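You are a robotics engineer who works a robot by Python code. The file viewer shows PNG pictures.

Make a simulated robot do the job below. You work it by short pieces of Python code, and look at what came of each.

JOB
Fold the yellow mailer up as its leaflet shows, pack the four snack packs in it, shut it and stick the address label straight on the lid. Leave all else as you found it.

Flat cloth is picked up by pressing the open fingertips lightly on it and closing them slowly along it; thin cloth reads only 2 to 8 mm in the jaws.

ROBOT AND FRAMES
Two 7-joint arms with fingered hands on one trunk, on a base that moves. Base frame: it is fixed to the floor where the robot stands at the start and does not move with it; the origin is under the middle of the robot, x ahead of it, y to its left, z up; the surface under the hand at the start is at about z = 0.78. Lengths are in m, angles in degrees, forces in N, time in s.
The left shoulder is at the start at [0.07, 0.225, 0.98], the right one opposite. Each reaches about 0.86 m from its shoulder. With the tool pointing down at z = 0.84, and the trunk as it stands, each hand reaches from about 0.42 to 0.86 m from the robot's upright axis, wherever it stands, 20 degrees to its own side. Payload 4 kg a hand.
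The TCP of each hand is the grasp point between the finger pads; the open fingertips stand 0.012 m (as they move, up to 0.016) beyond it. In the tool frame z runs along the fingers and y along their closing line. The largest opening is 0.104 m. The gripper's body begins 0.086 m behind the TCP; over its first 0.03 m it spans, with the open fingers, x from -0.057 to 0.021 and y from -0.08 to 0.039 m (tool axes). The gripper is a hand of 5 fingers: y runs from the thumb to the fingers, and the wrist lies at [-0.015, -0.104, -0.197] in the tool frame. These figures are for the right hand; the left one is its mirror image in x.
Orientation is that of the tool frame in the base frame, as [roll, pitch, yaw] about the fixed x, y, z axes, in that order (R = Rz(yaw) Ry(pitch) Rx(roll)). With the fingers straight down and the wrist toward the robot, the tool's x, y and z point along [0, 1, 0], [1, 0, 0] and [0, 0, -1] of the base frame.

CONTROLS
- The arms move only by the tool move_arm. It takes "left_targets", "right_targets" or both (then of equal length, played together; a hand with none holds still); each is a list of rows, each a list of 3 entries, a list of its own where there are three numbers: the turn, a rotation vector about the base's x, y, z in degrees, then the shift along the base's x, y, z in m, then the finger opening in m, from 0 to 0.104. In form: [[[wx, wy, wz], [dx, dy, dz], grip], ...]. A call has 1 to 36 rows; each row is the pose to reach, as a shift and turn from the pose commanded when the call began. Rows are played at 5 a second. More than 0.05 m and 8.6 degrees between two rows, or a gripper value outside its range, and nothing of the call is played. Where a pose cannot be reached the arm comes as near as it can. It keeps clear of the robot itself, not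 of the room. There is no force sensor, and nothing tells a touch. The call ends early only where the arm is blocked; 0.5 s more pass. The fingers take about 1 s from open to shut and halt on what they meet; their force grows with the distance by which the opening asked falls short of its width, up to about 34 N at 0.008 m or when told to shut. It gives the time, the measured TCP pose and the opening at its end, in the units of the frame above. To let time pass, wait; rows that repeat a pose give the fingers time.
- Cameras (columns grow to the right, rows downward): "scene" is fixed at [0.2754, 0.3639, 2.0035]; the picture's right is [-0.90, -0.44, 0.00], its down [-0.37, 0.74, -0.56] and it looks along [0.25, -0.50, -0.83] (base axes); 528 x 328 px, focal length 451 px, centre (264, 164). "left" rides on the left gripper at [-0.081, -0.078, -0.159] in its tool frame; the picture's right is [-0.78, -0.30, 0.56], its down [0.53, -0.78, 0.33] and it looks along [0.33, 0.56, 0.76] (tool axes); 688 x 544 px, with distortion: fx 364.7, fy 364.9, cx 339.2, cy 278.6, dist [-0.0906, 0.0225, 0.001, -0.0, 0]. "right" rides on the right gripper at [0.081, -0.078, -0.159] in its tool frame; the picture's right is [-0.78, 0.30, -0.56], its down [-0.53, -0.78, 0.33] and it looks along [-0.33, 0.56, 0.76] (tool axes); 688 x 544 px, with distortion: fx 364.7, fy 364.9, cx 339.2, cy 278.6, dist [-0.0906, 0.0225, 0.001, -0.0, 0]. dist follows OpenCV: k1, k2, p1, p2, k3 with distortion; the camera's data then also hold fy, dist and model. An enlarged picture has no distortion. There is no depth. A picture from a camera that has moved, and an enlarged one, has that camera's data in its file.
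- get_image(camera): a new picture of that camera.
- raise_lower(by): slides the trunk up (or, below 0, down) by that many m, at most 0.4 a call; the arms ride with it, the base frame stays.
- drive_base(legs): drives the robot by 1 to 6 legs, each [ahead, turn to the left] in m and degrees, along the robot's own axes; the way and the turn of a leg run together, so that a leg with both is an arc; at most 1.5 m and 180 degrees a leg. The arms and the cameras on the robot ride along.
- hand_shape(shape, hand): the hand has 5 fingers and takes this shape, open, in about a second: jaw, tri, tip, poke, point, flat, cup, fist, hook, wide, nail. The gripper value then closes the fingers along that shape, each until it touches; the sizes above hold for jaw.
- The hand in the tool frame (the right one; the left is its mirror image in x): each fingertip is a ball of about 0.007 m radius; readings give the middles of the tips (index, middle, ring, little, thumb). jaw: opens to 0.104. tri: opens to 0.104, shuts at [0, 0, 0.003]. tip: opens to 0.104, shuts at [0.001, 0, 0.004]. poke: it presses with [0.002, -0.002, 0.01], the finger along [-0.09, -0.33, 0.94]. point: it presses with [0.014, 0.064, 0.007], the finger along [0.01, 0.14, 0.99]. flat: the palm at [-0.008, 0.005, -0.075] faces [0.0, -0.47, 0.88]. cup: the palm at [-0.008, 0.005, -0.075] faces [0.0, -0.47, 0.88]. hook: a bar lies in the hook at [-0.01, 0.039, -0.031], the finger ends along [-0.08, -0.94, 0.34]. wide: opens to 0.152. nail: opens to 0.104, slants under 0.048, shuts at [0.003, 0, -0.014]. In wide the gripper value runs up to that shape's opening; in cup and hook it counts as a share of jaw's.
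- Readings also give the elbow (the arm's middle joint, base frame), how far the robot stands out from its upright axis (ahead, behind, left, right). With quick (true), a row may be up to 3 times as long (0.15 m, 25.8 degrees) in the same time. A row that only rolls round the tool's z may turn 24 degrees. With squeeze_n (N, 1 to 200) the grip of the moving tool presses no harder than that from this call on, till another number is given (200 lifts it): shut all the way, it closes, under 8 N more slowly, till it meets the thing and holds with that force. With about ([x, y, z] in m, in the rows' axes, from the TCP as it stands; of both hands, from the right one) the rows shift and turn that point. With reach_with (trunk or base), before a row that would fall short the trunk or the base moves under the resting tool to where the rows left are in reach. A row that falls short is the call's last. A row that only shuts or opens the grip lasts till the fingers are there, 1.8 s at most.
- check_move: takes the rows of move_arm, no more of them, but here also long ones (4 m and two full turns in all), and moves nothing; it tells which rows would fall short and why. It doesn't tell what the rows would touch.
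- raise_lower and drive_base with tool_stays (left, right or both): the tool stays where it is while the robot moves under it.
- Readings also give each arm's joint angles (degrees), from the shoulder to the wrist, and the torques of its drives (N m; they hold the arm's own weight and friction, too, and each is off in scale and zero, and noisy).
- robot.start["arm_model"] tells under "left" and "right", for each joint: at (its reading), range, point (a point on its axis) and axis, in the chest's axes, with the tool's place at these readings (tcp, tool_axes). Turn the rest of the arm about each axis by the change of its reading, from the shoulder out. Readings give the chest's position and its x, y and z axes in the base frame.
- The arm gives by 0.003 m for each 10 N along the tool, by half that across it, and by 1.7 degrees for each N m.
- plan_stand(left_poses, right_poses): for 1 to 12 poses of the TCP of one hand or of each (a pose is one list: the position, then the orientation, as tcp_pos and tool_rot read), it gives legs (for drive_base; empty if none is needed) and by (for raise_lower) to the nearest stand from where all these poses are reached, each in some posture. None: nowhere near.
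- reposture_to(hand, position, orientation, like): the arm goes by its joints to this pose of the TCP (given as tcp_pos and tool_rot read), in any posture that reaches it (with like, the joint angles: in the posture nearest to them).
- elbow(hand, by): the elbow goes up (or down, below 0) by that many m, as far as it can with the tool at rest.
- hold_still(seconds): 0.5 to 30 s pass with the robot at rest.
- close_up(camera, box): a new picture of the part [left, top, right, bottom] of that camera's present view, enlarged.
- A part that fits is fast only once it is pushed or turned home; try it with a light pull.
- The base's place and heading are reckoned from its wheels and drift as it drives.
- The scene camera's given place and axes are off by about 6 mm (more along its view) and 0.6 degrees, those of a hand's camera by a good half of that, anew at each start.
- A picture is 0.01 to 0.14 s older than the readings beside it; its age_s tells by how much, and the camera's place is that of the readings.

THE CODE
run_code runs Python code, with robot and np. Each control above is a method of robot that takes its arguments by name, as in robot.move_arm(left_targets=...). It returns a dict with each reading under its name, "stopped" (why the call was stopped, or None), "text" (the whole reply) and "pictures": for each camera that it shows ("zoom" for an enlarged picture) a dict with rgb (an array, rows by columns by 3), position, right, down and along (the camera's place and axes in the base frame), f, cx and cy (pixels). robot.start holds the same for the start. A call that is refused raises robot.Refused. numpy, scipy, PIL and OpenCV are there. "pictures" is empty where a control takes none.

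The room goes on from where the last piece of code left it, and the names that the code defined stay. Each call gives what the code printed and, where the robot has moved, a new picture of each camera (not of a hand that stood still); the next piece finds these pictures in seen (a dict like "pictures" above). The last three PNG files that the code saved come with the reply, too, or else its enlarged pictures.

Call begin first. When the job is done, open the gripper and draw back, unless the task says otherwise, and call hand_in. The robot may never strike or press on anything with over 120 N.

Request:
begin()

```text
The code runs in /workdir/runs/start0.
time_s: 0.0
left_tcp_pos: [0.6026, 0.0409, 0.9773]
left_tool_rot: [180.0, 0.1, 90.0]
left_finger_gap: 0.1038
left_shape: jaw
left_fingertips: [[-0.0061, 0.0587, 0.0032], [0.011, 0.0586, 0.004], [0.0281, 0.0597, -0.0003], [0.0437, 0.0573, -0.0187], [0.0005, -0.0591, 0.0025]]
left_joint angles: [83.1, 5.8, -41.4, 85.2, 35.5, -115.8, 45.5]
left_joint torques: [11.82, -1.17, 3.38, 2.15, -0.7, 0.57, 0.08]
left_elbow: [0.3986, 0.2447, 0.9531]
right_tcp_pos: [0.4199, -0.3675, 1.0249]
right_tool_rot: [-180.0, 0.0, 90.1]
right_finger_gap: 0.1036
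right_shape: jaw
right_fingertips: [[0.0062, 0.0588, 0.0031], [-0.0116, 0.0589, 0.0037], [-0.0278, 0.0583, 0.0002], [-0.0426, 0.0572, -0.0185], [-0.0001, -0.0585, 0.0029]]
right_joint angles: [19.5, 119.8, 8.0, 114.9, 112.6, -68.2, 27.4]
right_joint torques: [5.57, 15.31, 8.42, -2.81, -0.41, 0.84, 0.09]
right_elbow: [0.032, -0.5092, 1.1435]
trunk travel left (down, up): [-0.475, 0.465]
robot x, y, heading: [0.0017, 0.002, 0.1]
stands out: [0.679, 0.27, 0.325, 0.58]
chest position: [0.0056, 0.0074, 0.9821]
chest axes: [[1.0, 0.0, -0.0054], [0.0, 1.0, -0.0081], [0.0054, 0.0081, 1.0]]
at 0 s; pictures: scene, right, left
```

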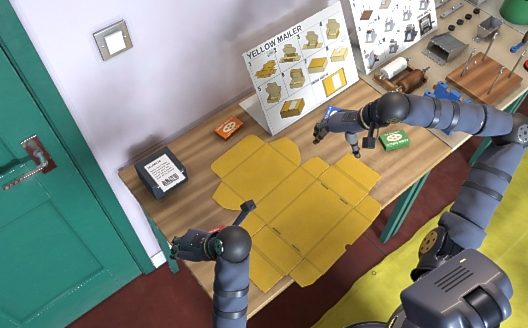

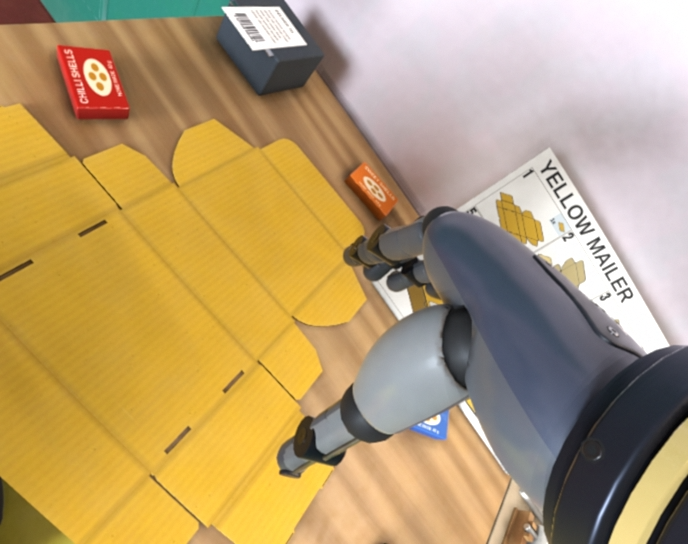

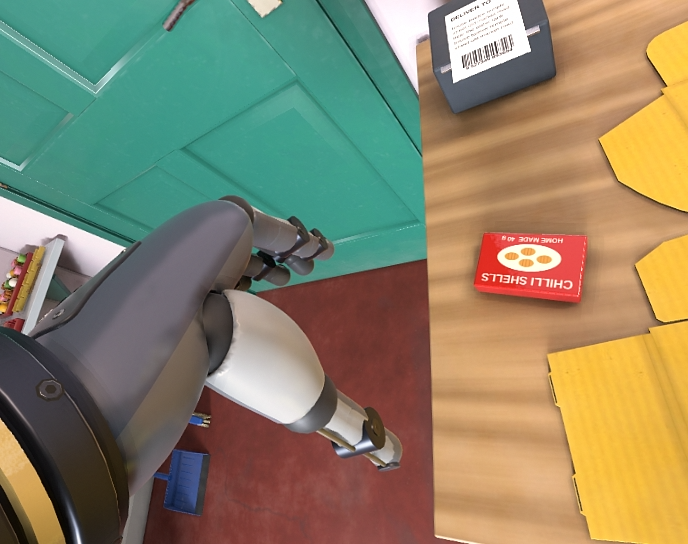

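```python
from PIL import Image
import cv2, time
print(robot.start.keys())
print(robot.start["arm_model"])
for k,v in robot.start["pictures"].items():
    print(k,{a:b for a,b in v.items() if a!='rgb'})
r=robot.close_up(camera="scene",box=[235,0,365,140])
Image.fromarray(r["pictures"]["zoom"]["rgb"]).save("a.png")
r=robot.close_up(camera="scene",box=[190,120,400,310])
Image.fromarray(r["pictures"]["zoom"]["rgb"]).save("b.png")
print(r["text"])
```

```text
dict_keys(['stopped', 'text', 'time_s', 'left_tcp_pos', 'left_tool_rot', 'left_finger_gap', 'left_shape', 'left_fingertips', 'left_joint angles', 'left_joint torques', 'left_elbow', 'right_tcp_pos', 'right_tool_rot', 'right_finger_gap', 'right_shape', 'right_fingertips', 'right_joint angles', 'right_joint torques', 'right_elbow', 'trunk travel left (down, up)', 'robot x, y, heading', 'stands out', 'chest position', 'chest axes', 'pictures', 'arm_model'])
{'left': {'at': [83.09, 5.76, -41.4, 85.23, 35.48, -115.84, 45.54], 'range': [[-66.0, 170.0], [-23.0, 147.0], [-147.0, 147.0], [2.0, 144.0], [-164.0, 164.0], [-115.0, 115.0], [-172.0, 172.0]], 'point': [[0.0647, 0.1471, -0.0003], [0.0647, 0.2171, 0.0003], [0.1625, 0.2271, -0.011], [0.3939, 0.2373, -0.0226], [0.4365, 0.1756, 0.0454], [0.4858, 0.0379, 0.1972], [0.5194, 0.0386, 0.1536]], 'axis': [[0.0, -1.0, -0.0081], [0.115, -0.008, 0.9933], [-0.9883, -0.1014, 0.1136], [-0.0012, -0.7409, -0.6716], [-0.2339, 0.6532, -0.7202], [-0.5653, -0.694, -0.4459], [-0.61, -0.0121, 0.7923]], 'slides': [False, False, False, False, False, False, False], 'tcp': [0.5923, 0.0259, 0.0008], 'tool_axes': [[-0.0004, 0.9999, 0.015], [0.9999, 0.0002, 0.0103], [0.0103, 0.015, -0.9998]]}, 'right': {'at': [19.49, 119.79, 7.98, 114.93, 112.58, -68.18, 27.42], 'range': [[-66.0, 170.0], [-23.0, 147.0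], [-147.0, 147.0], [2.0, 144.0], [-164.0, 164.0], [-115.0, 115.0], [-172.0, 172.0]], 'point': [[0.0647, -0.1629, -0.0028], [0.0647, -0.2329, -0.0034], [0.048, -0.3192, 0.0422], [0.027, -0.5192, 0.1576], [0.1186, -0.4921, 0.1909], [0.3039, -0.4022, 0.2359], [0.3374, -0.4014, 0.1922]], 'axis': [[0.0, -1.0, -0.0081], [-0.9409, 0.0027, -0.3387], [-0.1682, -0.8716, 0.4604], [-0.4218, 0.4858, 0.7656], [0.8788, 0.4267, 0.2134], [0.3679, -0.8909, 0.2664], [0.6087, 0.0141, -0.7933]], 'slides': [False, False, False, False, False, False, False], 'tcp': [0.41, -0.3838, 0.0398], 'tool_axes': [[-0.0029, 0.9999, 0.0156], [1.0, 0.0027, 0.0087], [0.0086, 0.0157, -0.9998]]}}
scene {'position': array([0.2754, 0.3639, 2.0035]), 'right': array([-0.8972, -0.4417,  0.    ]), 'down': array([-0.3658,  0.743 , -0.5605]), 'along': array([ 0.2476, -0.5029, -0.8282]), 'f': 450.6, 'cx': 264.0, 'cy': 164.0, 'age_s': 0.1}
right {'position': array([ 0.342 , -0.2876,  1.1835]), 'right': array([ 0.299 , -0.775 ,  0.5567]), 'down': array([-0.7751, -0.5375, -0.3321]), 'along': array([ 0.5566, -0.3321, -0.7615]), 'f': 364.7, 'cx': 339.2, 'cy': 278.6, 'fy': 364.9, 'dist': array([-0.0906,  0.0225,  0.001 , -0.    ,  0.    ]), 'model': 'radial', 'age_s': 0.077}
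left {'position': array([ 0.524 , -0.0398,  1.1357]), 'right': array([-0.2963, -0.7774, -0.5547]), 'down': array([-0.7777,  0.5336, -0.3325]), 'along': array([ 0.5546,  0.3329, -0.7627]), 'f': 364.7, 'cx': 339.2, 'cy': 278.6, 'fy': 364.9, 'dist': array([-0.0906,  0.0225,  0.001 , -0.    ,  0.    ]), 'model': 'radial', 'age_s': 0.098}
1.73 times; it has an f, cx and cy of its own
at 0 s; pictures: a.png, b.png
```

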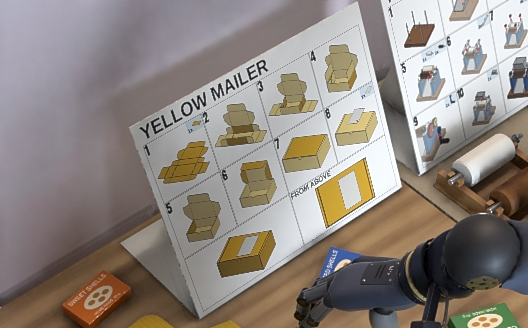

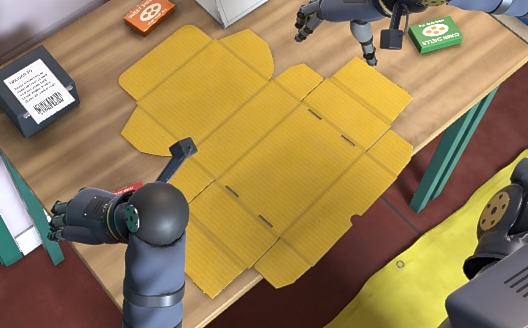

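```python
def zoom(cam,box,name,scale=1):
    r=robot.close_up(camera=cam,box=[int(b) for b in box])
    p=r["pictures"]["zoom"]
    im=Image.fromarray(p["rgb"])
    if scale!=1: im=im.resize((int(im.width*scale),int(im.height*scale)),Image.LANCZOS)
    im.save(name)
    return p
zoom("scene",[245,25,310,85],"a.png",2)
zoom("scene",[290,5,355,65],"b.png",2)
zoom("scene",[260,60,350,130],"c.png",2)
```

```text
at 0 s; pictures: a.png, b.png, c.png
```

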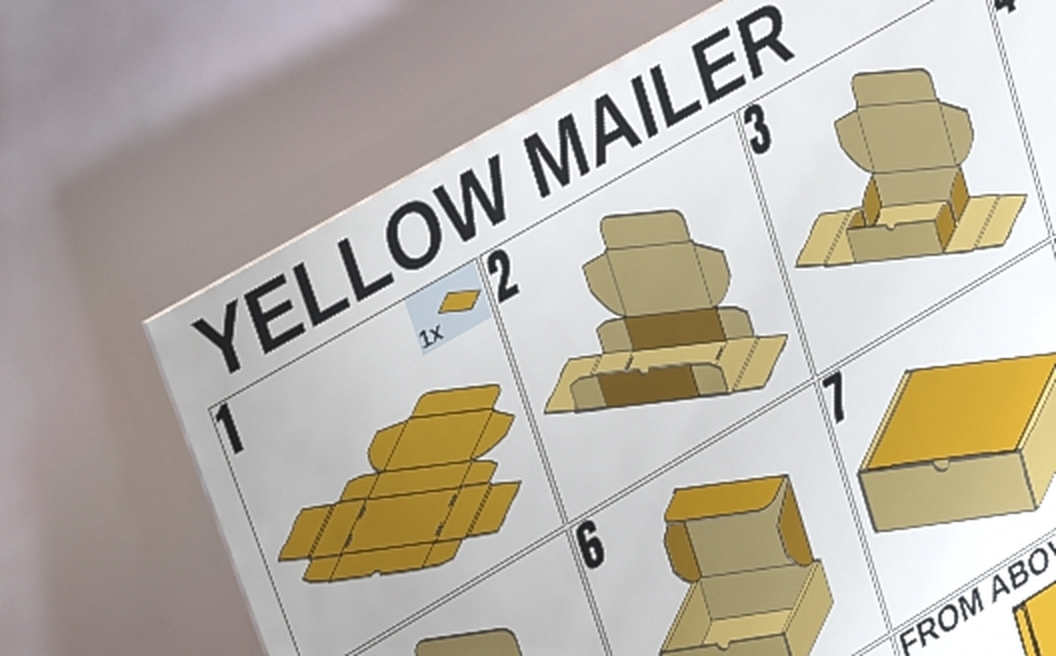

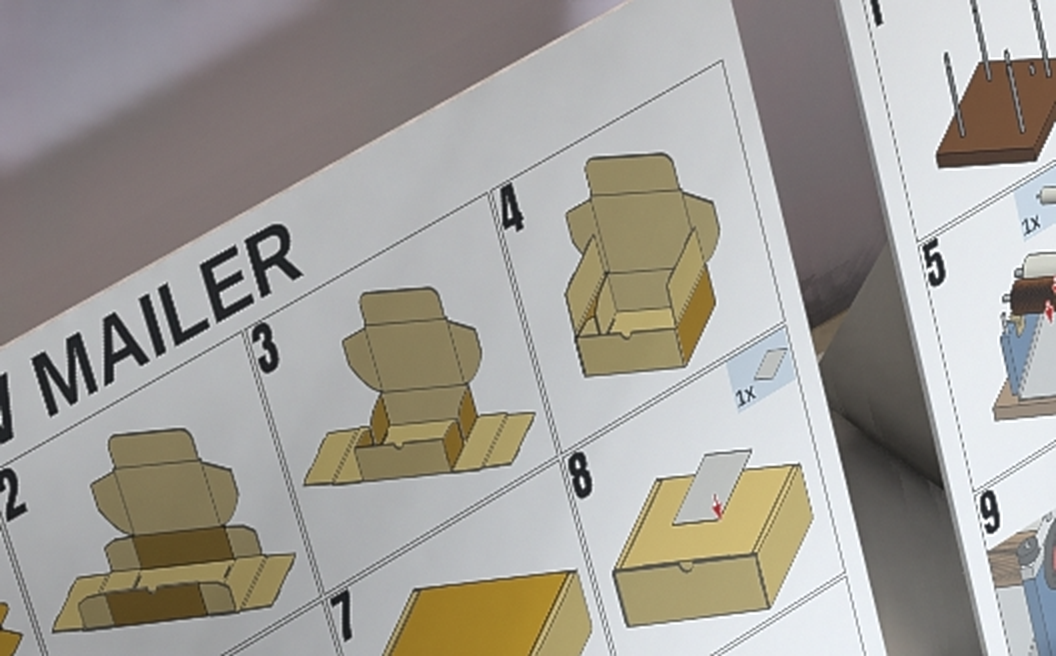

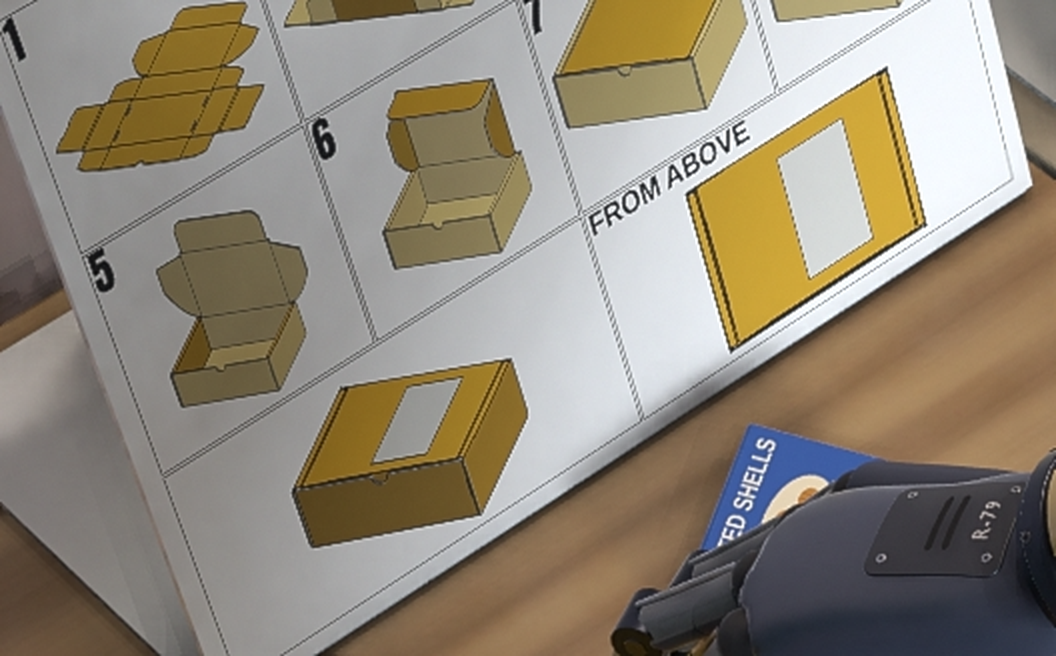

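```python
from scipy.spatial.transform import Rotation as Rot
def proj(p,P):
    P=np.asarray(P,float); d=P-p['position']
    x=d@p['right'];y=d@p['down'];z=d@p['along']
    z=np.where(z>1e-4,z,np.nan)
    x=x/z;y=y/z
    if 'dist' in p and p['dist'] is not None:
        k1,k2,p1,p2,k3=p['dist'];r2=x*x+y*y
        r2=np.where(r2<2.2,r2,np.nan)
        rad=1+k1*r2+k2*r2**2+k3*r2**3
        x,y=x*rad+2*p1*x*y+p2*(r2+2*x*x),y*rad+p1*(r2+2*y*y)+2*p2*x*y
    return np.stack([p['f']*x+p['cx'],p.get('fy',p['f'])*y+p['cy']],-1)
def ray(p,uv):
    uv=np.asarray(uv,float)
    K=np.array([[p['f'],0,p['cx']],[0,p.get('fy',p['f']),p['cy']],[0,0,1]])
    D=np.array(p['dist']) if 'dist' in p else np.zeros(5)
    xy=cv2.undistortPointsIter(uv.reshape(-1,1,2),K,D,None,None,(cv2.TERM_CRITERIA_COUNT|cv2.TERM_CRITERIA_EPS,50,1e-9)).reshape(-1,2)
    d=xy[:,:1]*p['right']+xy[:,1:]*p['down']+p['along']
    d/=np.linalg.norm(d,axis=1,keepdims=True)
    return d[0] if uv.ndim==1 else d
def onz(p,uv,z=0.78):
    d=ray(p,uv); t=(z-p['position'][2])/d[...,2]
    return p['position']+d*np.asarray(t)[...,None]
def tri(obs):
    A=np.zeros((3,3));b=np.zeros(3);L=[]
    for p,uv in obs:
        d=ray(p,uv);M=np.eye(3)-np.outer(d,d);A+=M;b+=M@p['position'];L.append((M,p['position']))
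    X=np.linalg.solve(A,b)
    return X,[float(np.linalg.norm(M@(X-c))) for M,c in L]
def ortho(p,x0,x1,y0,y1,z=0.78,res=0.001,grid=0.05,name=None):
    # up = +x, left = +y
    xs=np.arange(x1,x0,-res);ys=np.arange(y1,y0,-res)
    X,Y=np.meshgrid(xs,ys,indexing='ij')
    uv=proj(p,np.stack([X,Y,np.full_like(X,z)],-1)); uv=np.nan_to_num(uv,nan=-10).astype(np.float32)
    im=cv2.remap(np.ascontiguousarray(p['rgb']),uv[...,0],uv[...,1],cv2.INTER_CUBIC)
    if grid:
        ov=im.copy()
        for x in np.arange(np.ceil(x0/grid)*grid,x1,grid):
            r=int(round((x1-x)/res));cv2.line(ov,(0,r),(im.shape[1],r),(0,255,255),1)
        for y in np.arange(np.ceil(y0/grid)*grid,y1,grid):
            c=int(round((y1-y)/res));cv2.line(ov,(c,0),(c,im.shape[0]),(0,255,255),1)
        im=cv2.addWeighted(im,0.75,ov,0.25,0)
        for x in np.arange(np.ceil(x0/grid)*grid,x1,grid):
            r=int(round((x1-x)/res));cv2.putText(im,"%.2f"%x,(2,r-2),0,0.4,(255,255,255),1)
        for y in np.arange(np.ceil(y0/grid)*grid,y1,grid):
            c=int(round((y1-y)/res));cv2.putText(im,"%.2f"%y,(c+2,12),0,0.4,(255,255,255),1)
    if name: Image.fromarray(im).save(name)
    return im
S0=robot.start["pictures"]
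ortho(S0['scene'],0.1,1.0,-0.8,0.2,name="a.png")
ortho(S0['right'],0.1,1.0,-0.8,0.2,name="b.png")
ortho(S0['left'],0.1,1.0,-0.8,0.2,name="c.png")
```

```text
at 0 s; pictures: a.png, b.png, c.png
```

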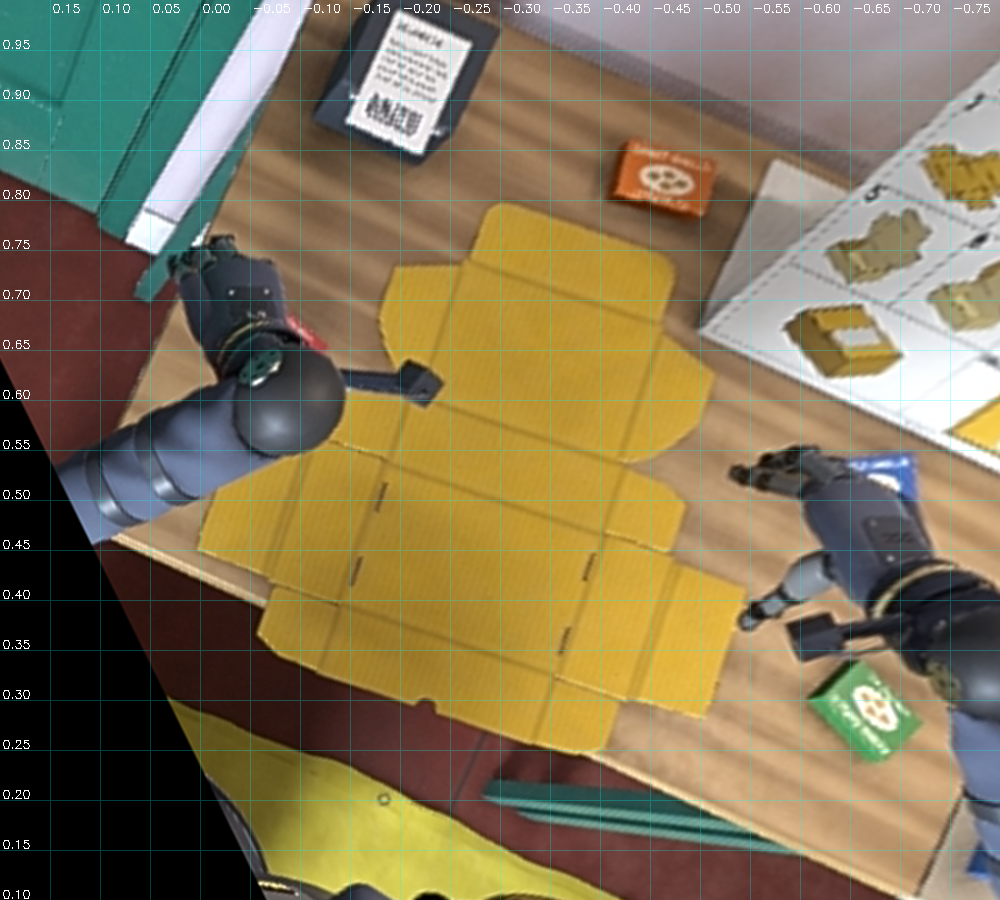

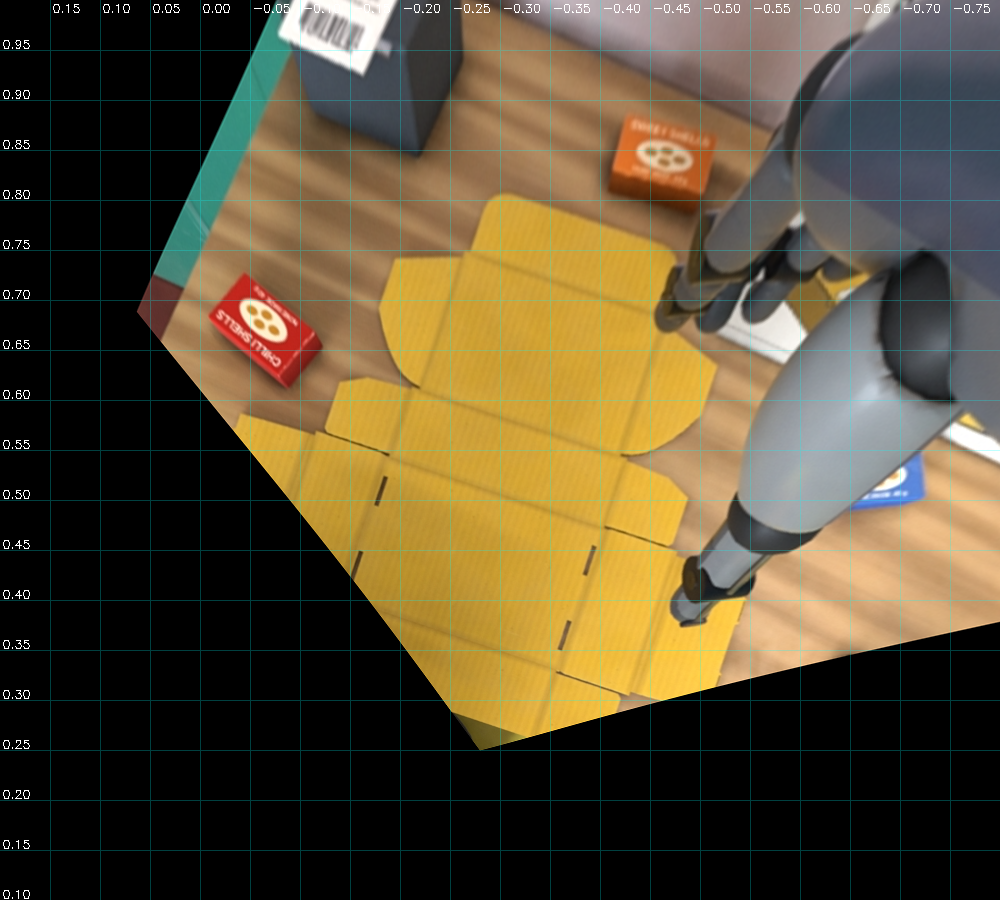

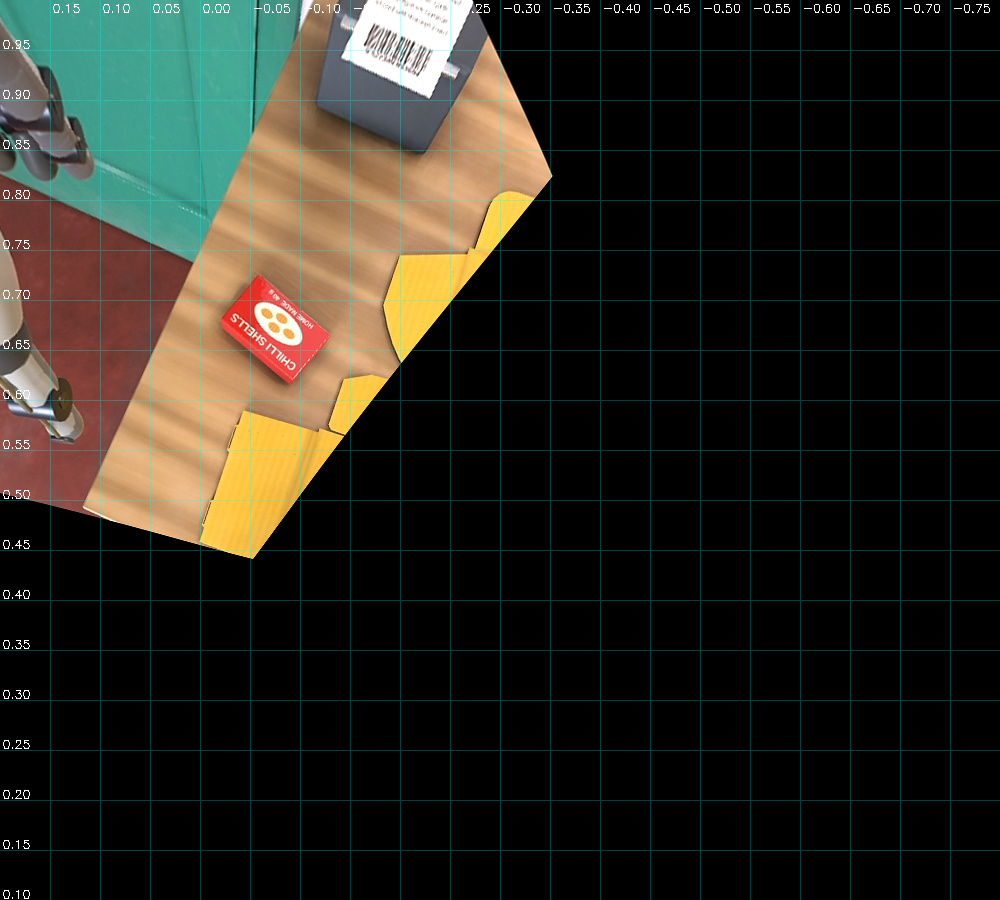

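```python
zoom("left",[420,0,580,126],"a.png")
zoom("left",[510,310,688,544],"b.png")
zoom("right",[120,300,360,490],"c.png")
```

```text
at 0 s; pictures: a.png, b.png, c.png
```

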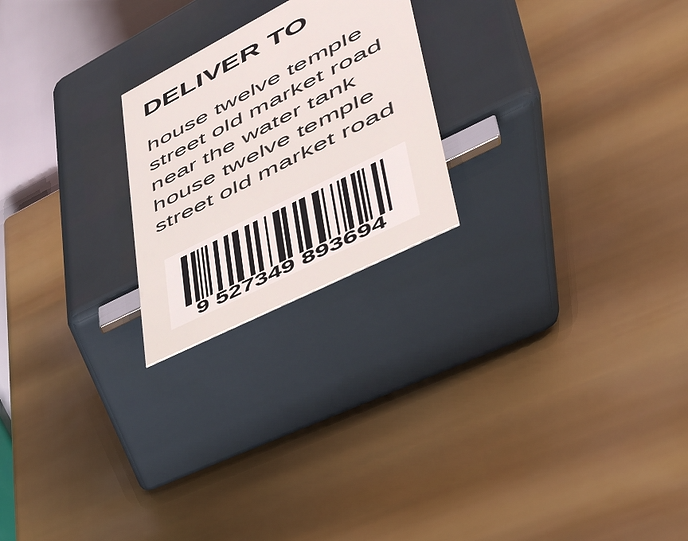

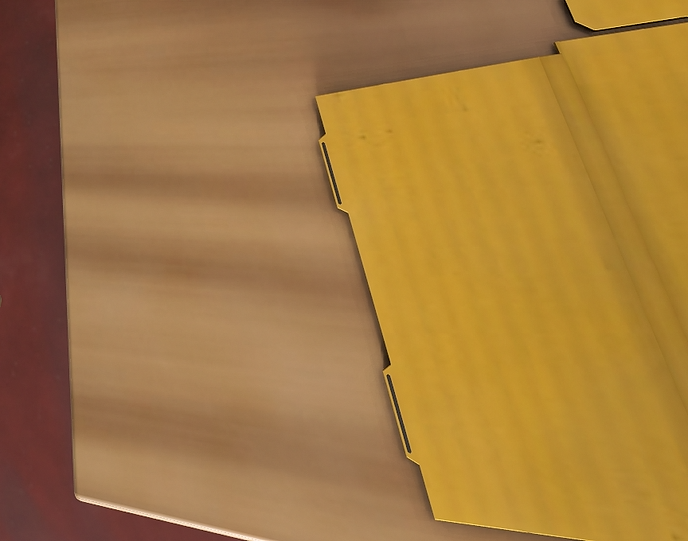

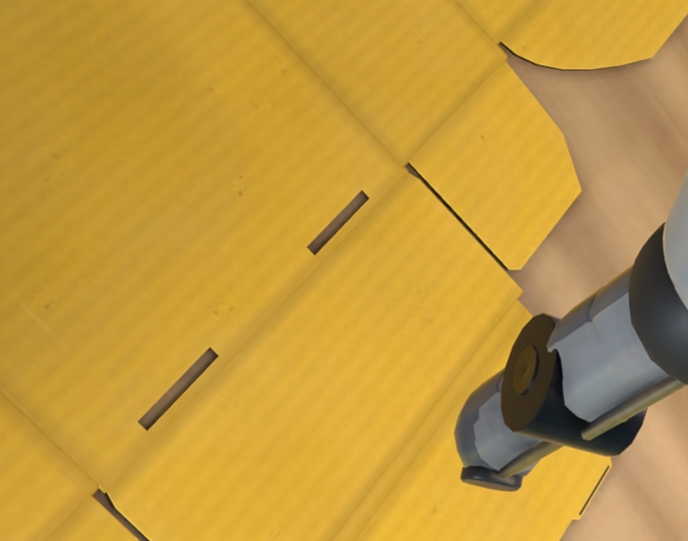

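```python
lib=r'''
import numpy as np, cv2
from PIL import Image
from scipy.spatial.transform import Rotation as Rot, Slerp
np.set_printoptions(precision=4,suppress=True,linewidth=150)
def E(rpy): return Rot.from_euler('xyz',rpy,degrees=True).as_matrix()
def RPY(R): return Rot.from_matrix(R).as_euler('xyz',degrees=True)
def RV(ax,deg):
    ax=np.asarray(ax,float); return Rot.from_rotvec(ax/np.linalg.norm(ax)*np.radians(deg)).as_matrix()
def Rz(d): return RV([0,0,1],d)
def ang(A,B): return np.degrees(Rot.from_matrix(A@B.T).magnitude())
def unit(v): v=np.asarray(v,float); return v/np.linalg.norm(v)
def upd(r):
    ST['r']=r
    return r
def meas(h):
    r=ST['r']; return np.array(r[h+'_tcp_pos']),E(r[h+'_tool_rot'])
def sync(h=None):
    for k in ([h] if h else ['left','right']):
        p,R=meas(k); ST[k]['p']=p; ST[k]['R']=R
def tips(h):
    p,R=meas(h); return p+np.array(ST['r'][h+'_fingertips'])@R.T
def interp(p0,R0,g0,wps,step,astep):
    out=[]
    for w in wps:
        p1=p0 if w[0] is None else np.asarray(w[0],float); R1=R0 if w[1] is None else w[1]; g1=g0 if (len(w)<3 or w[2] is None) else w[2]
        n=max(1,int(np.ceil(np.linalg.norm(p1-p0)/step-1e-6)),int(np.ceil(ang(R1,R0)/astep-1e-6)))
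        if len(w)>3 and w[3]: n=max(n,w[3])
        rv=Rot.from_matrix(R1@R0.T).as_rotvec()
        for i in range(1,n+1):
            t=i/n; out.append((p0+(p1-p0)*t,Rot.from_rotvec(rv*t).as_matrix()@R0,g0+(g1-g0)*t))
        p0,R0,g0=p1,R1,g1
    return out
def rows_of(h,path):
    p0,R0=ST[h]['p'],ST[h]['R']
    return [[[float(a) for a in np.degrees(Rot.from_matrix(R@R0.T).as_rotvec())],[float(a) for a in p-p0],float(g)] for p,R,g in path]
def play(paths,verbose=True,**kw):
    n=max(len(v) for v in paths.values())
    for h in paths: paths[h]=paths[h]+[paths[h][-1]]*(n-len(paths[h]))
    ok=True
    for i in range(0,n,36):
        a={h+'_targets':rows_of(h,paths[h][i:i+36]) for h in paths}
        r=upd(robot.move_arm(**a,**kw))
        for h in paths:
            p,R,g=paths[h][i:i+36][-1]; ST[h].update(p=p.copy(),R=R.copy(),g=g)
        if r['stopped']:
            print('STOPPED',r['stopped']); print(r['text'][:600]); ok=False
            for h in paths:
                pm,Rm=meas(h); print(h,'goal',ST[h]['p'],'at',pm,'ang',round(ang(Rm,ST[h]['R']),1)); sync(h)
            break
    if verbose:
        for h in paths:
            pm,Rm=meas(h); print(h,'pos',pm,'err mm',np.round((pm-ST[h]['p'])*1000,1),'deg',round(ang(Rm,ST[h]['R']),1),'gap',ST['r'][h+'_finger_gap'],'q',ST['r'][h+'_joint angles'])
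    return ok
def go(left=None,right=None,step=0.03,astep=7,verbose=True,**kw):
    paths={}
    for h,w in (('left',left),('right',right)):
        if w is not None:
            if isinstance(w,tuple): w=[w]
            paths[h]=interp(ST[h]['p'],ST[h]['R'],ST[h]['g'],w,step,astep)
    return play(paths,verbose,**kw)
def mv(h,w,**kw): return go(**{h:w},**kw)
def chk(h,w,step=0.048,astep=8.4):
    if isinstance(w,tuple): w=[w]
    path=interp(ST[h]['p'],ST[h]['R'],ST[h]['g'],w,9,170)
    return robot.check_move(**{h+'_targets':rows_of(h,path)})['text']
def shape(h,s):
    r=upd(robot.hand_shape(shape=s,hand=h)); ST[h]['g']=0.152 if s=='wide' else 0.104
    return r
def grip(h,g,n=1,**kw): return mv(h,[(None,None,g)]*n,**kw)
def pic(cam):
    r=robot.get_image(camera=cam); return r['pictures'][cam]
def save(im,name,scale=1):
    if isinstance(im,dict): im=im['rgb']
    im=Image.fromarray(np.ascontiguousarray(im))
    if scale!=1: im=im.resize((int(im.width*scale),int(im.height*scale)),Image.LANCZOS)
    im.save(name)
'''
open('lib.py','w').write(lib)
ST={'left':{'g':0.104},'right':{'g':0.104},'r':robot.start}
exec(lib)
sync()
TIPS={}
for s in ['nail','tip','tri','poke','point','flat','hook','fist','jaw']:
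    r=shape('left',s)
    print(s,r['left_finger_gap'],r['left_fingertips'],r['left_tcp_pos'])
    save(pic('left'),f'sh_{s}_open.png')
    TIPS[s,'open']=r['left_fingertips']
    if s in('nail','tip','tri','jaw'):
        for g in (0.07,0.048,0.03,0.015,0.0):
            grip('left',g,verbose=False)
            print('   ',g,ST['r']['left_finger_gap'],ST['r']['left_fingertips'])
            TIPS[s,g]=ST['r']['left_fingertips']
            save(pic('left'),f'sh_{s}_{g}.png')
grip('left',0.104)
ims=[np.array(Image.open(f'sh_{n}.png').resize((459,363))) for n in ['nail_0.048','nail_0.015','nail_0.0','tip_0.0','jaw_0.0','poke_open','point_open','flat_open','hook_open']]
save(np.vstack([np.hstack(ims[i:i+3]) for i in (0,3,6)]),'a.png')
import os,glob
for f in glob.glob('sh_*.png'): os.rename(f,f+'.bak')
```

```text
nail 0.103 [[-0.0012, 0.0588, 0.0035], [0.0092, -0.0028, -0.0432], [0.0248, -0.0061, -0.0504], [0.0371, -0.0084, -0.0557], [0.0005, -0.0591, 0.0025]] [0.6025, 0.041, 0.977]
    0.07 0.0701 [[0.0005, 0.0423, 0.0027], [0.009, -0.004, -0.0468], [0.0257, -0.0069, -0.0544], [0.0371, -0.008, -0.062], [0.0005, -0.043, 0.0019]]
    0.048 0.0466 [[-0.0005, 0.0298, -0.0146], [0.009, -0.004, -0.0468], [0.025, -0.0073, -0.0553], [0.0371, -0.008, -0.062], [-0.0009, -0.0315, -0.0137]]
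    0.03 0.03 [[-0.0024, 0.0209, -0.0144], [0.009, -0.004, -0.0468], [0.0245, -0.0075, -0.0555], [0.0361, -0.0083, -0.0613], [-0.0017, -0.0246, -0.0157]]
    0.015 0.0138 [[-0.0039, 0.0109, -0.0163], [0.0092, -0.0042, -0.0488], [0.0252, -0.0072, -0.057], [0.0356, -0.0082, -0.0626], [-0.0026, -0.0127, -0.0167]]
    0.0 0.0 [[-0.0047, 0.0041, -0.0147], [0.0092, -0.0044, -0.0471], [0.0247, -0.0063, -0.0549], [0.0362, -0.0079, -0.0618], [-0.0018, -0.0066, -0.0151]]
tip 0.0927 [[0.0007, 0.0554, 0.0033], [0.0092, -0.0044, -0.0471], [0.0243, -0.0065, -0.0566], [0.0362, -0.0079, -0.0618], [-0.0011, -0.0551, 0.0022]] [0.6014, 0.0403, 0.9776]
    0.07 0.0689 [[-0.0008, 0.0432, 0.0045], [0.0092, -0.0044, -0.0471], [0.0247, -0.0068, -0.0548], [0.0362, -0.0079, -0.0618], [0.0006, -0.0396, 0.0028]]
    0.048 0.0462 [[-0.0002, 0.0311, 0.0043], [0.0092, -0.0044, -0.0471], [0.0238, -0.0071, -0.0555], [0.0375, -0.0091, -0.0617], [-0.0003, -0.0308, 0.0028]]
    0.03 0.025 [[-0.0011, 0.0171, 0.0025], [0.007, -0.0042, -0.0483], [0.025, -0.0073, -0.0551], [0.0361, -0.0086, -0.0633], [-0.0002, -0.0184, 0.0026]]
    0.015 0.0148 [[-0.0017, 0.0141, 0.0034], [0.0093, -0.0035, -0.0474], [0.0254, -0.0073, -0.0552], [0.0367, -0.0079, -0.0623], [-0.0001, -0.0149, 0.0034]]
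    0.0 0.0 [[-0.0016, 0.0029, 0.0036], [0.009, -0.0038, -0.0503], [0.025, -0.0075, -0.058], [0.036, -0.0084, -0.0641], [0.0019, -0.0036, 0.0022]]
tri 0.092 [[-0.0084, 0.0562, 0.0041], [0.0087, 0.0506, 0.0037], [0.025, -0.0075, -0.058], [0.036, -0.0084, -0.0641], [0.0007, -0.0526, 0.0034]] [0.6014, 0.0403, 0.9776]
    0.07 0.0693 [[-0.0078, 0.0417, 0.0042], [0.0096, 0.0423, 0.0041], [0.0238, -0.0067, -0.0554], [0.0358, -0.0083, -0.0615], [-0.0002, -0.0422, 0.0032]]
    0.048 0.0457 [[-0.0084, 0.031, 0.0041], [0.009, 0.0302, 0.0042], [0.0251, -0.007, -0.0553], [0.0362, -0.008, -0.0621], [0.0, -0.0308, 0.0029]]
    0.03 0.0282 [[-0.0083, 0.0214, 0.0045], [0.0089, 0.0209, 0.0029], [0.0255, -0.0076, -0.0556], [0.0359, -0.0081, -0.0618], [-0.0003, -0.0194, 0.0022]]
    0.015 0.0148 [[-0.0093, 0.0152, 0.0036], [0.0092, 0.0142, 0.004], [0.0255, -0.0061, -0.0553], [0.0369, -0.0081, -0.0617], [-0.0005, -0.0153, 0.0039]]
    0.0 0.0 [[-0.0068, 0.004, 0.0042], [0.0079, 0.0048, 0.0032], [0.0248, -0.0075, -0.058], [0.0356, -0.0068, -0.0641], [0.0001, -0.0005, 0.0023]]
poke 0.0 [[-0.0021, 0.0046, 0.004], [0.0105, -0.0029, -0.0422], [0.0255, -0.0072, -0.0493], [0.0394, -0.0092, -0.0574], [-0.0107, -0.0001, -0.0402]] [0.6012, 0.0403, 0.9777]
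point 0.0 [[-0.0136, 0.0681, -0.0026], [0.0101, -0.0085, -0.0547], [0.0248, -0.0109, -0.0576], [0.0364, -0.0112, -0.0596], [-0.0188, 0.0325, -0.0258]] [0.6012, 0.0403, 0.9777]
flat 0.0963 [[-0.012, 0.0933, -0.0211], [0.0113, 0.1003, -0.013], [0.0329, 0.093, -0.0191], [0.0539, 0.065, -0.0265], [-0.0407, 0.0563, -0.0461]] [0.6014, 0.0403, 0.9776]
hook 0.0398 [[-0.0084, 0.0365, -0.0156], [0.01, 0.0413, -0.0081], [0.0281, 0.0344, -0.0134], [0.0471, 0.0255, -0.0286], [-0.0495, 0.0497, -0.0444]] [0.6013, 0.0403, 0.9777]
fist 0.0002 [[-0.0062, -0.0058, -0.0562], [0.0097, -0.0061, -0.0548], [0.0251, -0.0094, -0.0579], [0.039, -0.0114, -0.0596], [-0.021, 0.0199, -0.0186]] [0.6012, 0.0403, 0.9777]
jaw 0.0961 [[-0.0073, 0.0542, 0.0036], [0.0106, 0.0535, 0.0049], [0.0291, 0.0495, 0.0019], [0.0431, 0.0466, -0.0144], [-0.0008, -0.0557, 0.0028]] [0.6014, 0.0403, 0.9775]
    0.07 0.0693 [[-0.0063, 0.0409, 0.0039], [0.0113, 0.0428, 0.003], [0.0265, 0.0429, -0.0005], [0.042, 0.042, -0.0119], [-0.0001, -0.0428, 0.003]]
    0.048 0.0475 [[-0.0063, 0.031, 0.0037], [0.0111, 0.0309, 0.004], [0.0278, 0.0324, -0.0006], [0.0426, 0.0341, -0.0118], [-0.0004, -0.0319, 0.0034]]
    0.03 0.0292 [[-0.0056, 0.0199, 0.0033], [0.0116, 0.0217, 0.0035], [0.0266, 0.0216, 0.0001], [0.0427, 0.0253, -0.0121], [-0.0003, -0.0188, 0.0021]]
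    0.015 0.0128 [[-0.0067, 0.0151, 0.004], [0.0109, 0.0151, 0.0035], [0.0266, 0.0152, 0.0], [0.0427, 0.0169, -0.0119], [-0.0011, -0.0144, 0.0024]]
    0.0 0.0001 [[-0.0057, 0.0026, 0.0041], [0.0115, 0.0034, 0.0023], [0.0267, 0.0042, -0.0005], [0.0433, 0.0064, -0.0124], [0.0008, -0.0063, 0.0025]]
left pos [0.6014 0.0403 0.9777] err mm [-1.2 -0.6  0.4] deg 0.1 gap 0.0976 q [83.1, 5.6, -41.4, 85.4, 35.5, -116.0, 45.7]
at 41 s; pictures: scene, left, a.png
```

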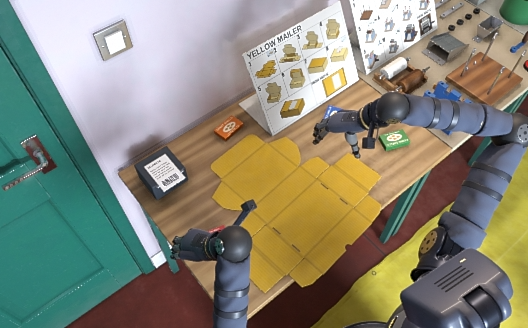

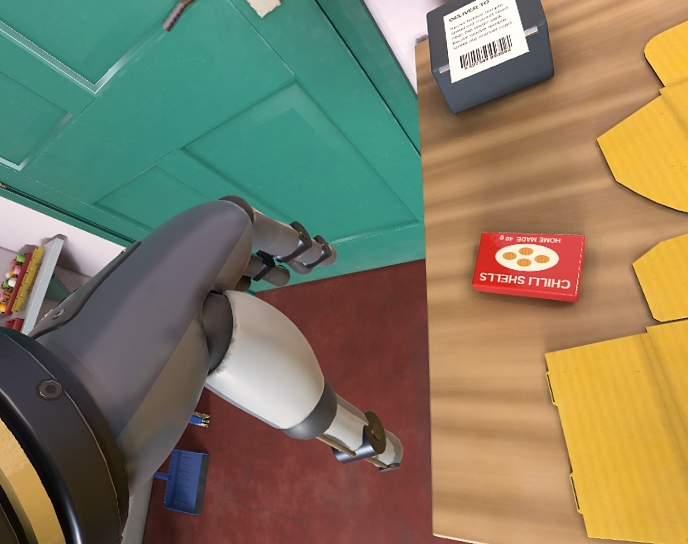

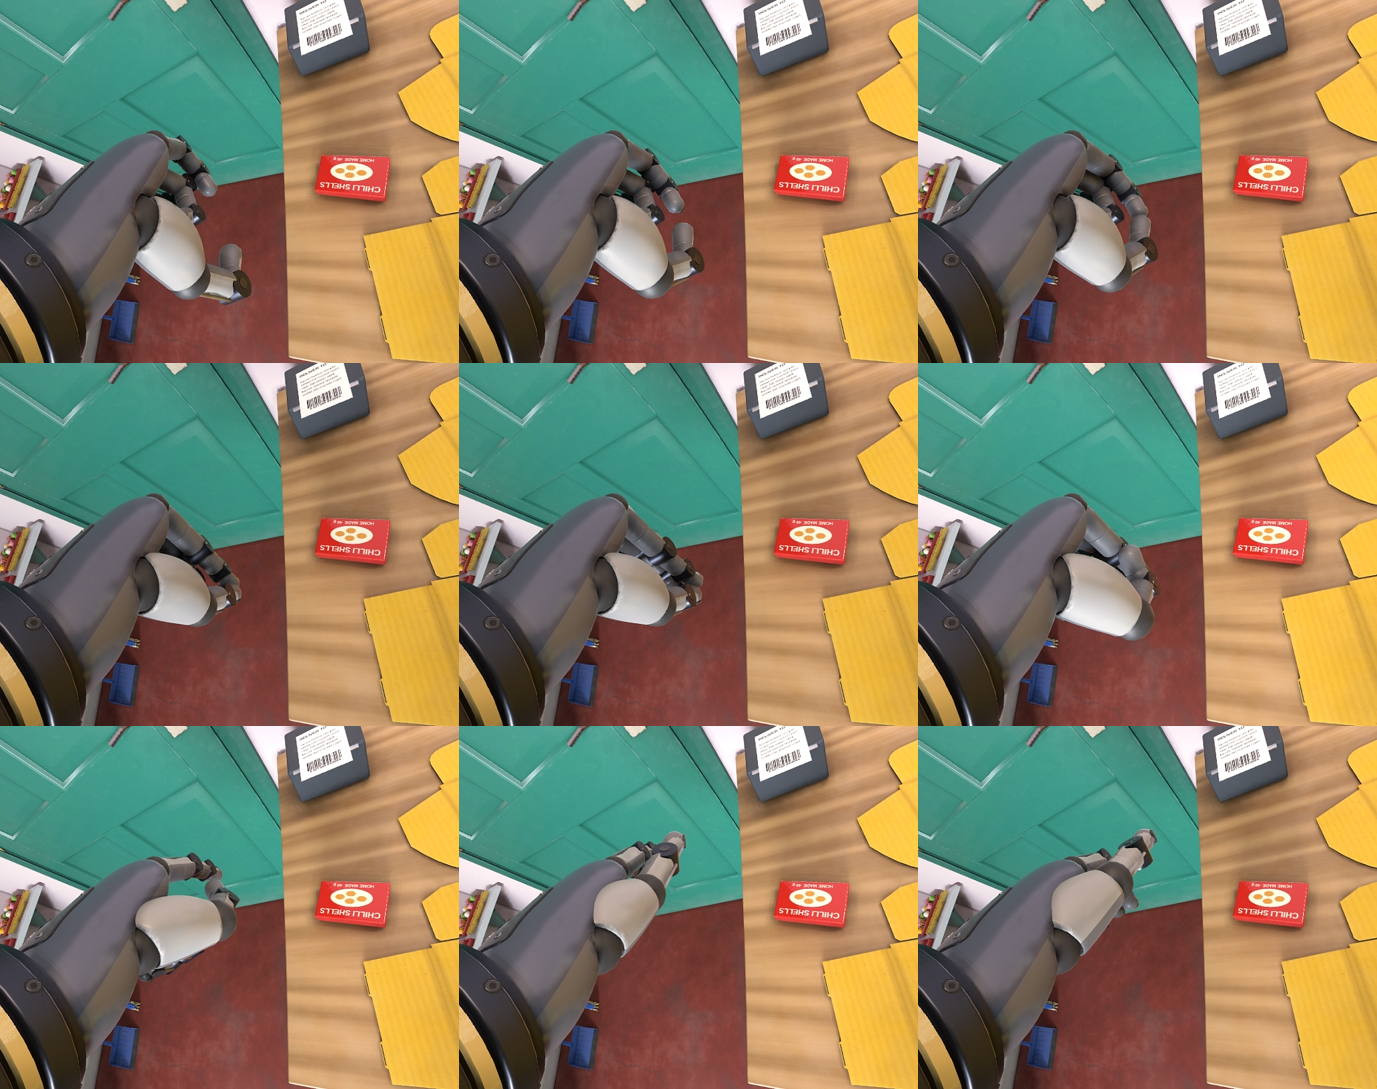

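```python
lib2=r'''
from scipy.optimize import least_squares
AM=robot.start['arm_model']
def _rot(a,t):
    K=np.array([[0,-a[2],a[1]],[a[2],0,-a[0]],[-a[1],a[0],0]]); return np.eye(3)+np.sin(t)*K+(1-np.cos(t))*K@K
_AX={h:[unit(a) for a in AM[h]['axis']] for h in AM}
def fk_chest(h,q,full=False):
    m=AM[h];R=np.eye(3);t=np.zeros(3);pts=[];axs=[]
    for i in range(7):
        c=np.array(m['point'][i]);pts.append(R@c+t);axs.append(R@_AX[h][i])
        Ri=_rot(_AX[h][i],np.radians(q[i]-m['at'][i]))
        t=t+R@(c-Ri@c);R=R@Ri
    p=R@np.array(m['tcp'])+t; Rt=R@np.array(m['tool_axes']).T
    return (p,Rt,np.array(pts),np.array(axs)) if full else (p,Rt)
def chest():
    r=ST['r'];return np.array(r['chest position']),np.array(r['chest axes']).T
def fk(h,q,ch=None):
    c,C=ch or chest();p,R,pts,_=fk_chest(h,q,True);return c+C@p,C@R,c+pts@C.T
def ik(h,p,R,q0=None,ch=None,iters=60,w=0.3):
    c,C=ch or chest();pt=C.T@(np.asarray(p)-c);Rt=C.T@R
    rg=np.array(AM[h]['range']);mid=rg.mean(1);half=(rg[:,1]-rg[:,0])/2
    q=np.array(q0 if q0 is not None else ST['r'][h+'_joint angles'],float)
    for it in range(iters):
        pp,RR,pts,axs=fk_chest(h,q,True)
        e=np.r_[pt-pp,0.2*Rot.from_matrix(Rt@RR.T).as_rotvec()]
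        J=np.vstack([np.cross(axs,pp-pts).T,0.2*axs.T])
        Jp=J.T@np.linalg.inv(J@J.T+1e-4*np.eye(6))
        x=(q-mid)/half
        dq=Jp@e+(np.eye(7)-np.linalg.pinv(J)@J)@(-w*x**5*(1 if it<iters-8 else 0))
        dq=np.degrees(dq);dq*=min(1,15/(np.abs(dq).max()+1e-9))
        q=np.clip(q+dq,rg[:,0],rg[:,1])
    pp,RR=fk_chest(h,q)
    return q,np.linalg.norm(pp-pt)+0.2*np.radians(ang(RR,Rt)),np.min(np.minimum(q-rg[:,0],rg[:,1]-q))
'''
open('lib2.py','w').write(lib2);exec(lib2)
for h in ('left','right'):
    p,R,pts=fk(h,ST['r'][h+'_joint angles']);print(p,meas(h)[0],ang(R,meas(h)[1]));print((pts-p)@R)
RD=np.array([[0,1,0],[1,0,0],[0,0,-1.]]).T
for cz in (0.98,1.1,1.2,1.3,1.4):
    ch=(np.array([0,0,cz]),np.eye(3))
    print('chest',cz)
    for x in (0.35,0.45,0.55,0.65,0.75):
        s=''
        for yaw in (-45,0,45,90,135):
            q,e,m=ik('right',[x,-0.1,0.81],Rz(yaw)@RD,q0=[30,40,0,90,60,-50,20],ch=ch)
            s+=' %6s'%('%.0f'%m if e<0.003 else '-')
        print('  x',x,s)
zoom('left',[340,395,420,485],'a.png');zoom('left',[255,200,350,300],'b.png')
```

```text
[0.5965 0.0318 0.9799] [0.6014 0.0403 0.9777] 0.6134859956516077
[[ 0.1221 -0.5264 -0.0023]
 [ 0.1921 -0.5264 -0.0019]
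 [ 0.2018 -0.4287  0.0106]
 [ 0.2114 -0.1975  0.0247]
 [ 0.1506 -0.1545 -0.0439]
 [ 0.015  -0.1045 -0.1973]
 [ 0.015  -0.0713 -0.1533]]
[ 0.4158 -0.3752  1.0222] [ 0.4216 -0.3661  1.0239] 0.4553889552467446
[[ 0.2207 -0.3447  0.0431]
 [ 0.1507 -0.345   0.0427]
 [ 0.0652 -0.3616 -0.0044]
 [-0.1329 -0.3822 -0.1232]
 [-0.1054 -0.2903 -0.1553]
 [-0.015  -0.1044 -0.1973]
 [-0.015  -0.0713 -0.1533]]
chest 0.98
  x 0.35       9      -      -     13     29
  x 0.45      18     14     18     35     23
  x 0.55      19     32     40     36     14
  x 0.65      15     35     45     29      -
  x 0.75      16     34     31      -      -
chest 1.1
  x 0.35       1      -      1     15     31
  x 0.45       3     16     20     37     29
  x 0.55       5     30     42     41     20
  x 0.65      10     37     49     35      -
  x 0.75      12     32     26      -      -
chest 1.2
  x 0.35      12     10     12     24     38
  x 0.45      13     25     29     44     32
  x 0.55      14     35     50     45     24
  x 0.65      23     40     44     27      -
  x 0.75       -     26      -      -      -
chest 1.3
  x 0.35      20     25     27     38     40
  x 0.45      21     39     42     53     35
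  x 0.55      24     40     48     43      5
  x 0.65      21     34     37      -      -
  x 0.75       -      -      -      -      -
chest 1.4
  x 0.35      25     41     46     53     43
  x 0.45      25     38     47     45     35
  x 0.55      22     35     40     22      -
  x 0.65       -     23      -      -      -
  x 0.75       -      -      -      -      -
at 43 s; pictures: a.png, b.png
```

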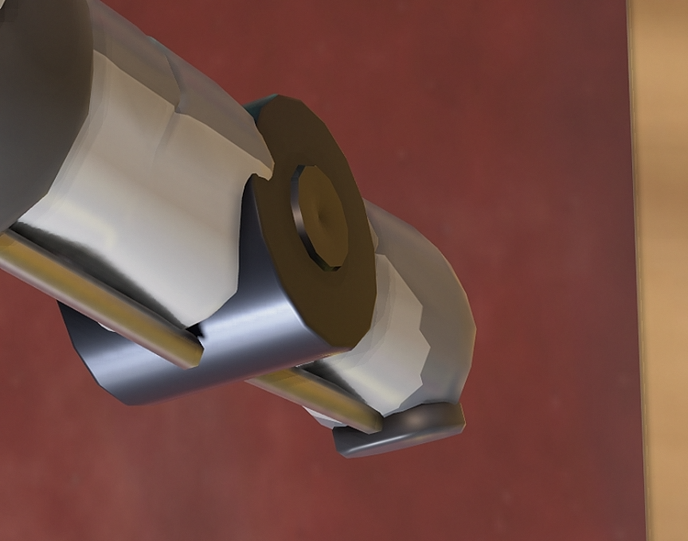

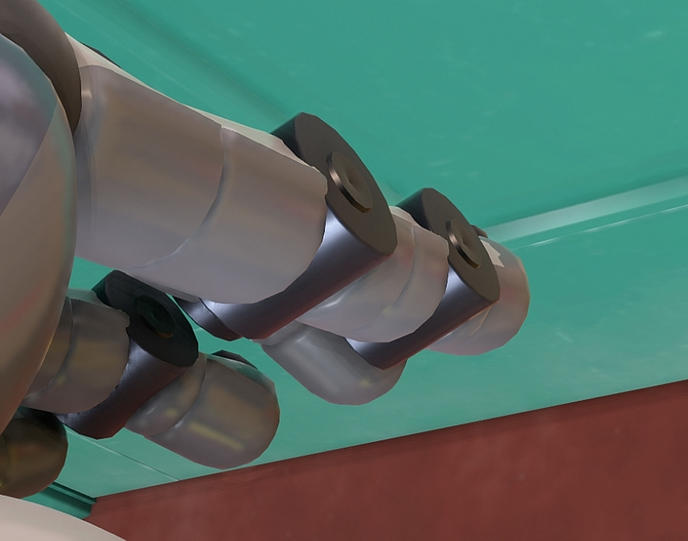

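```python
r=upd(robot.raise_lower(by=0.27)); print(r['stopped'],r['chest position'],r['left_tcp_pos'],r['right_tcp_pos'])
SC0=pic('scene'); save(SC0,'a.png',2)
sync()
```

```text
None [0.0077, 0.0096, 1.2489] [0.6029, 0.0407, 1.2474] [0.422, -0.3666, 1.2943]
at 49 s; pictures: scene, right, left, a.png
```

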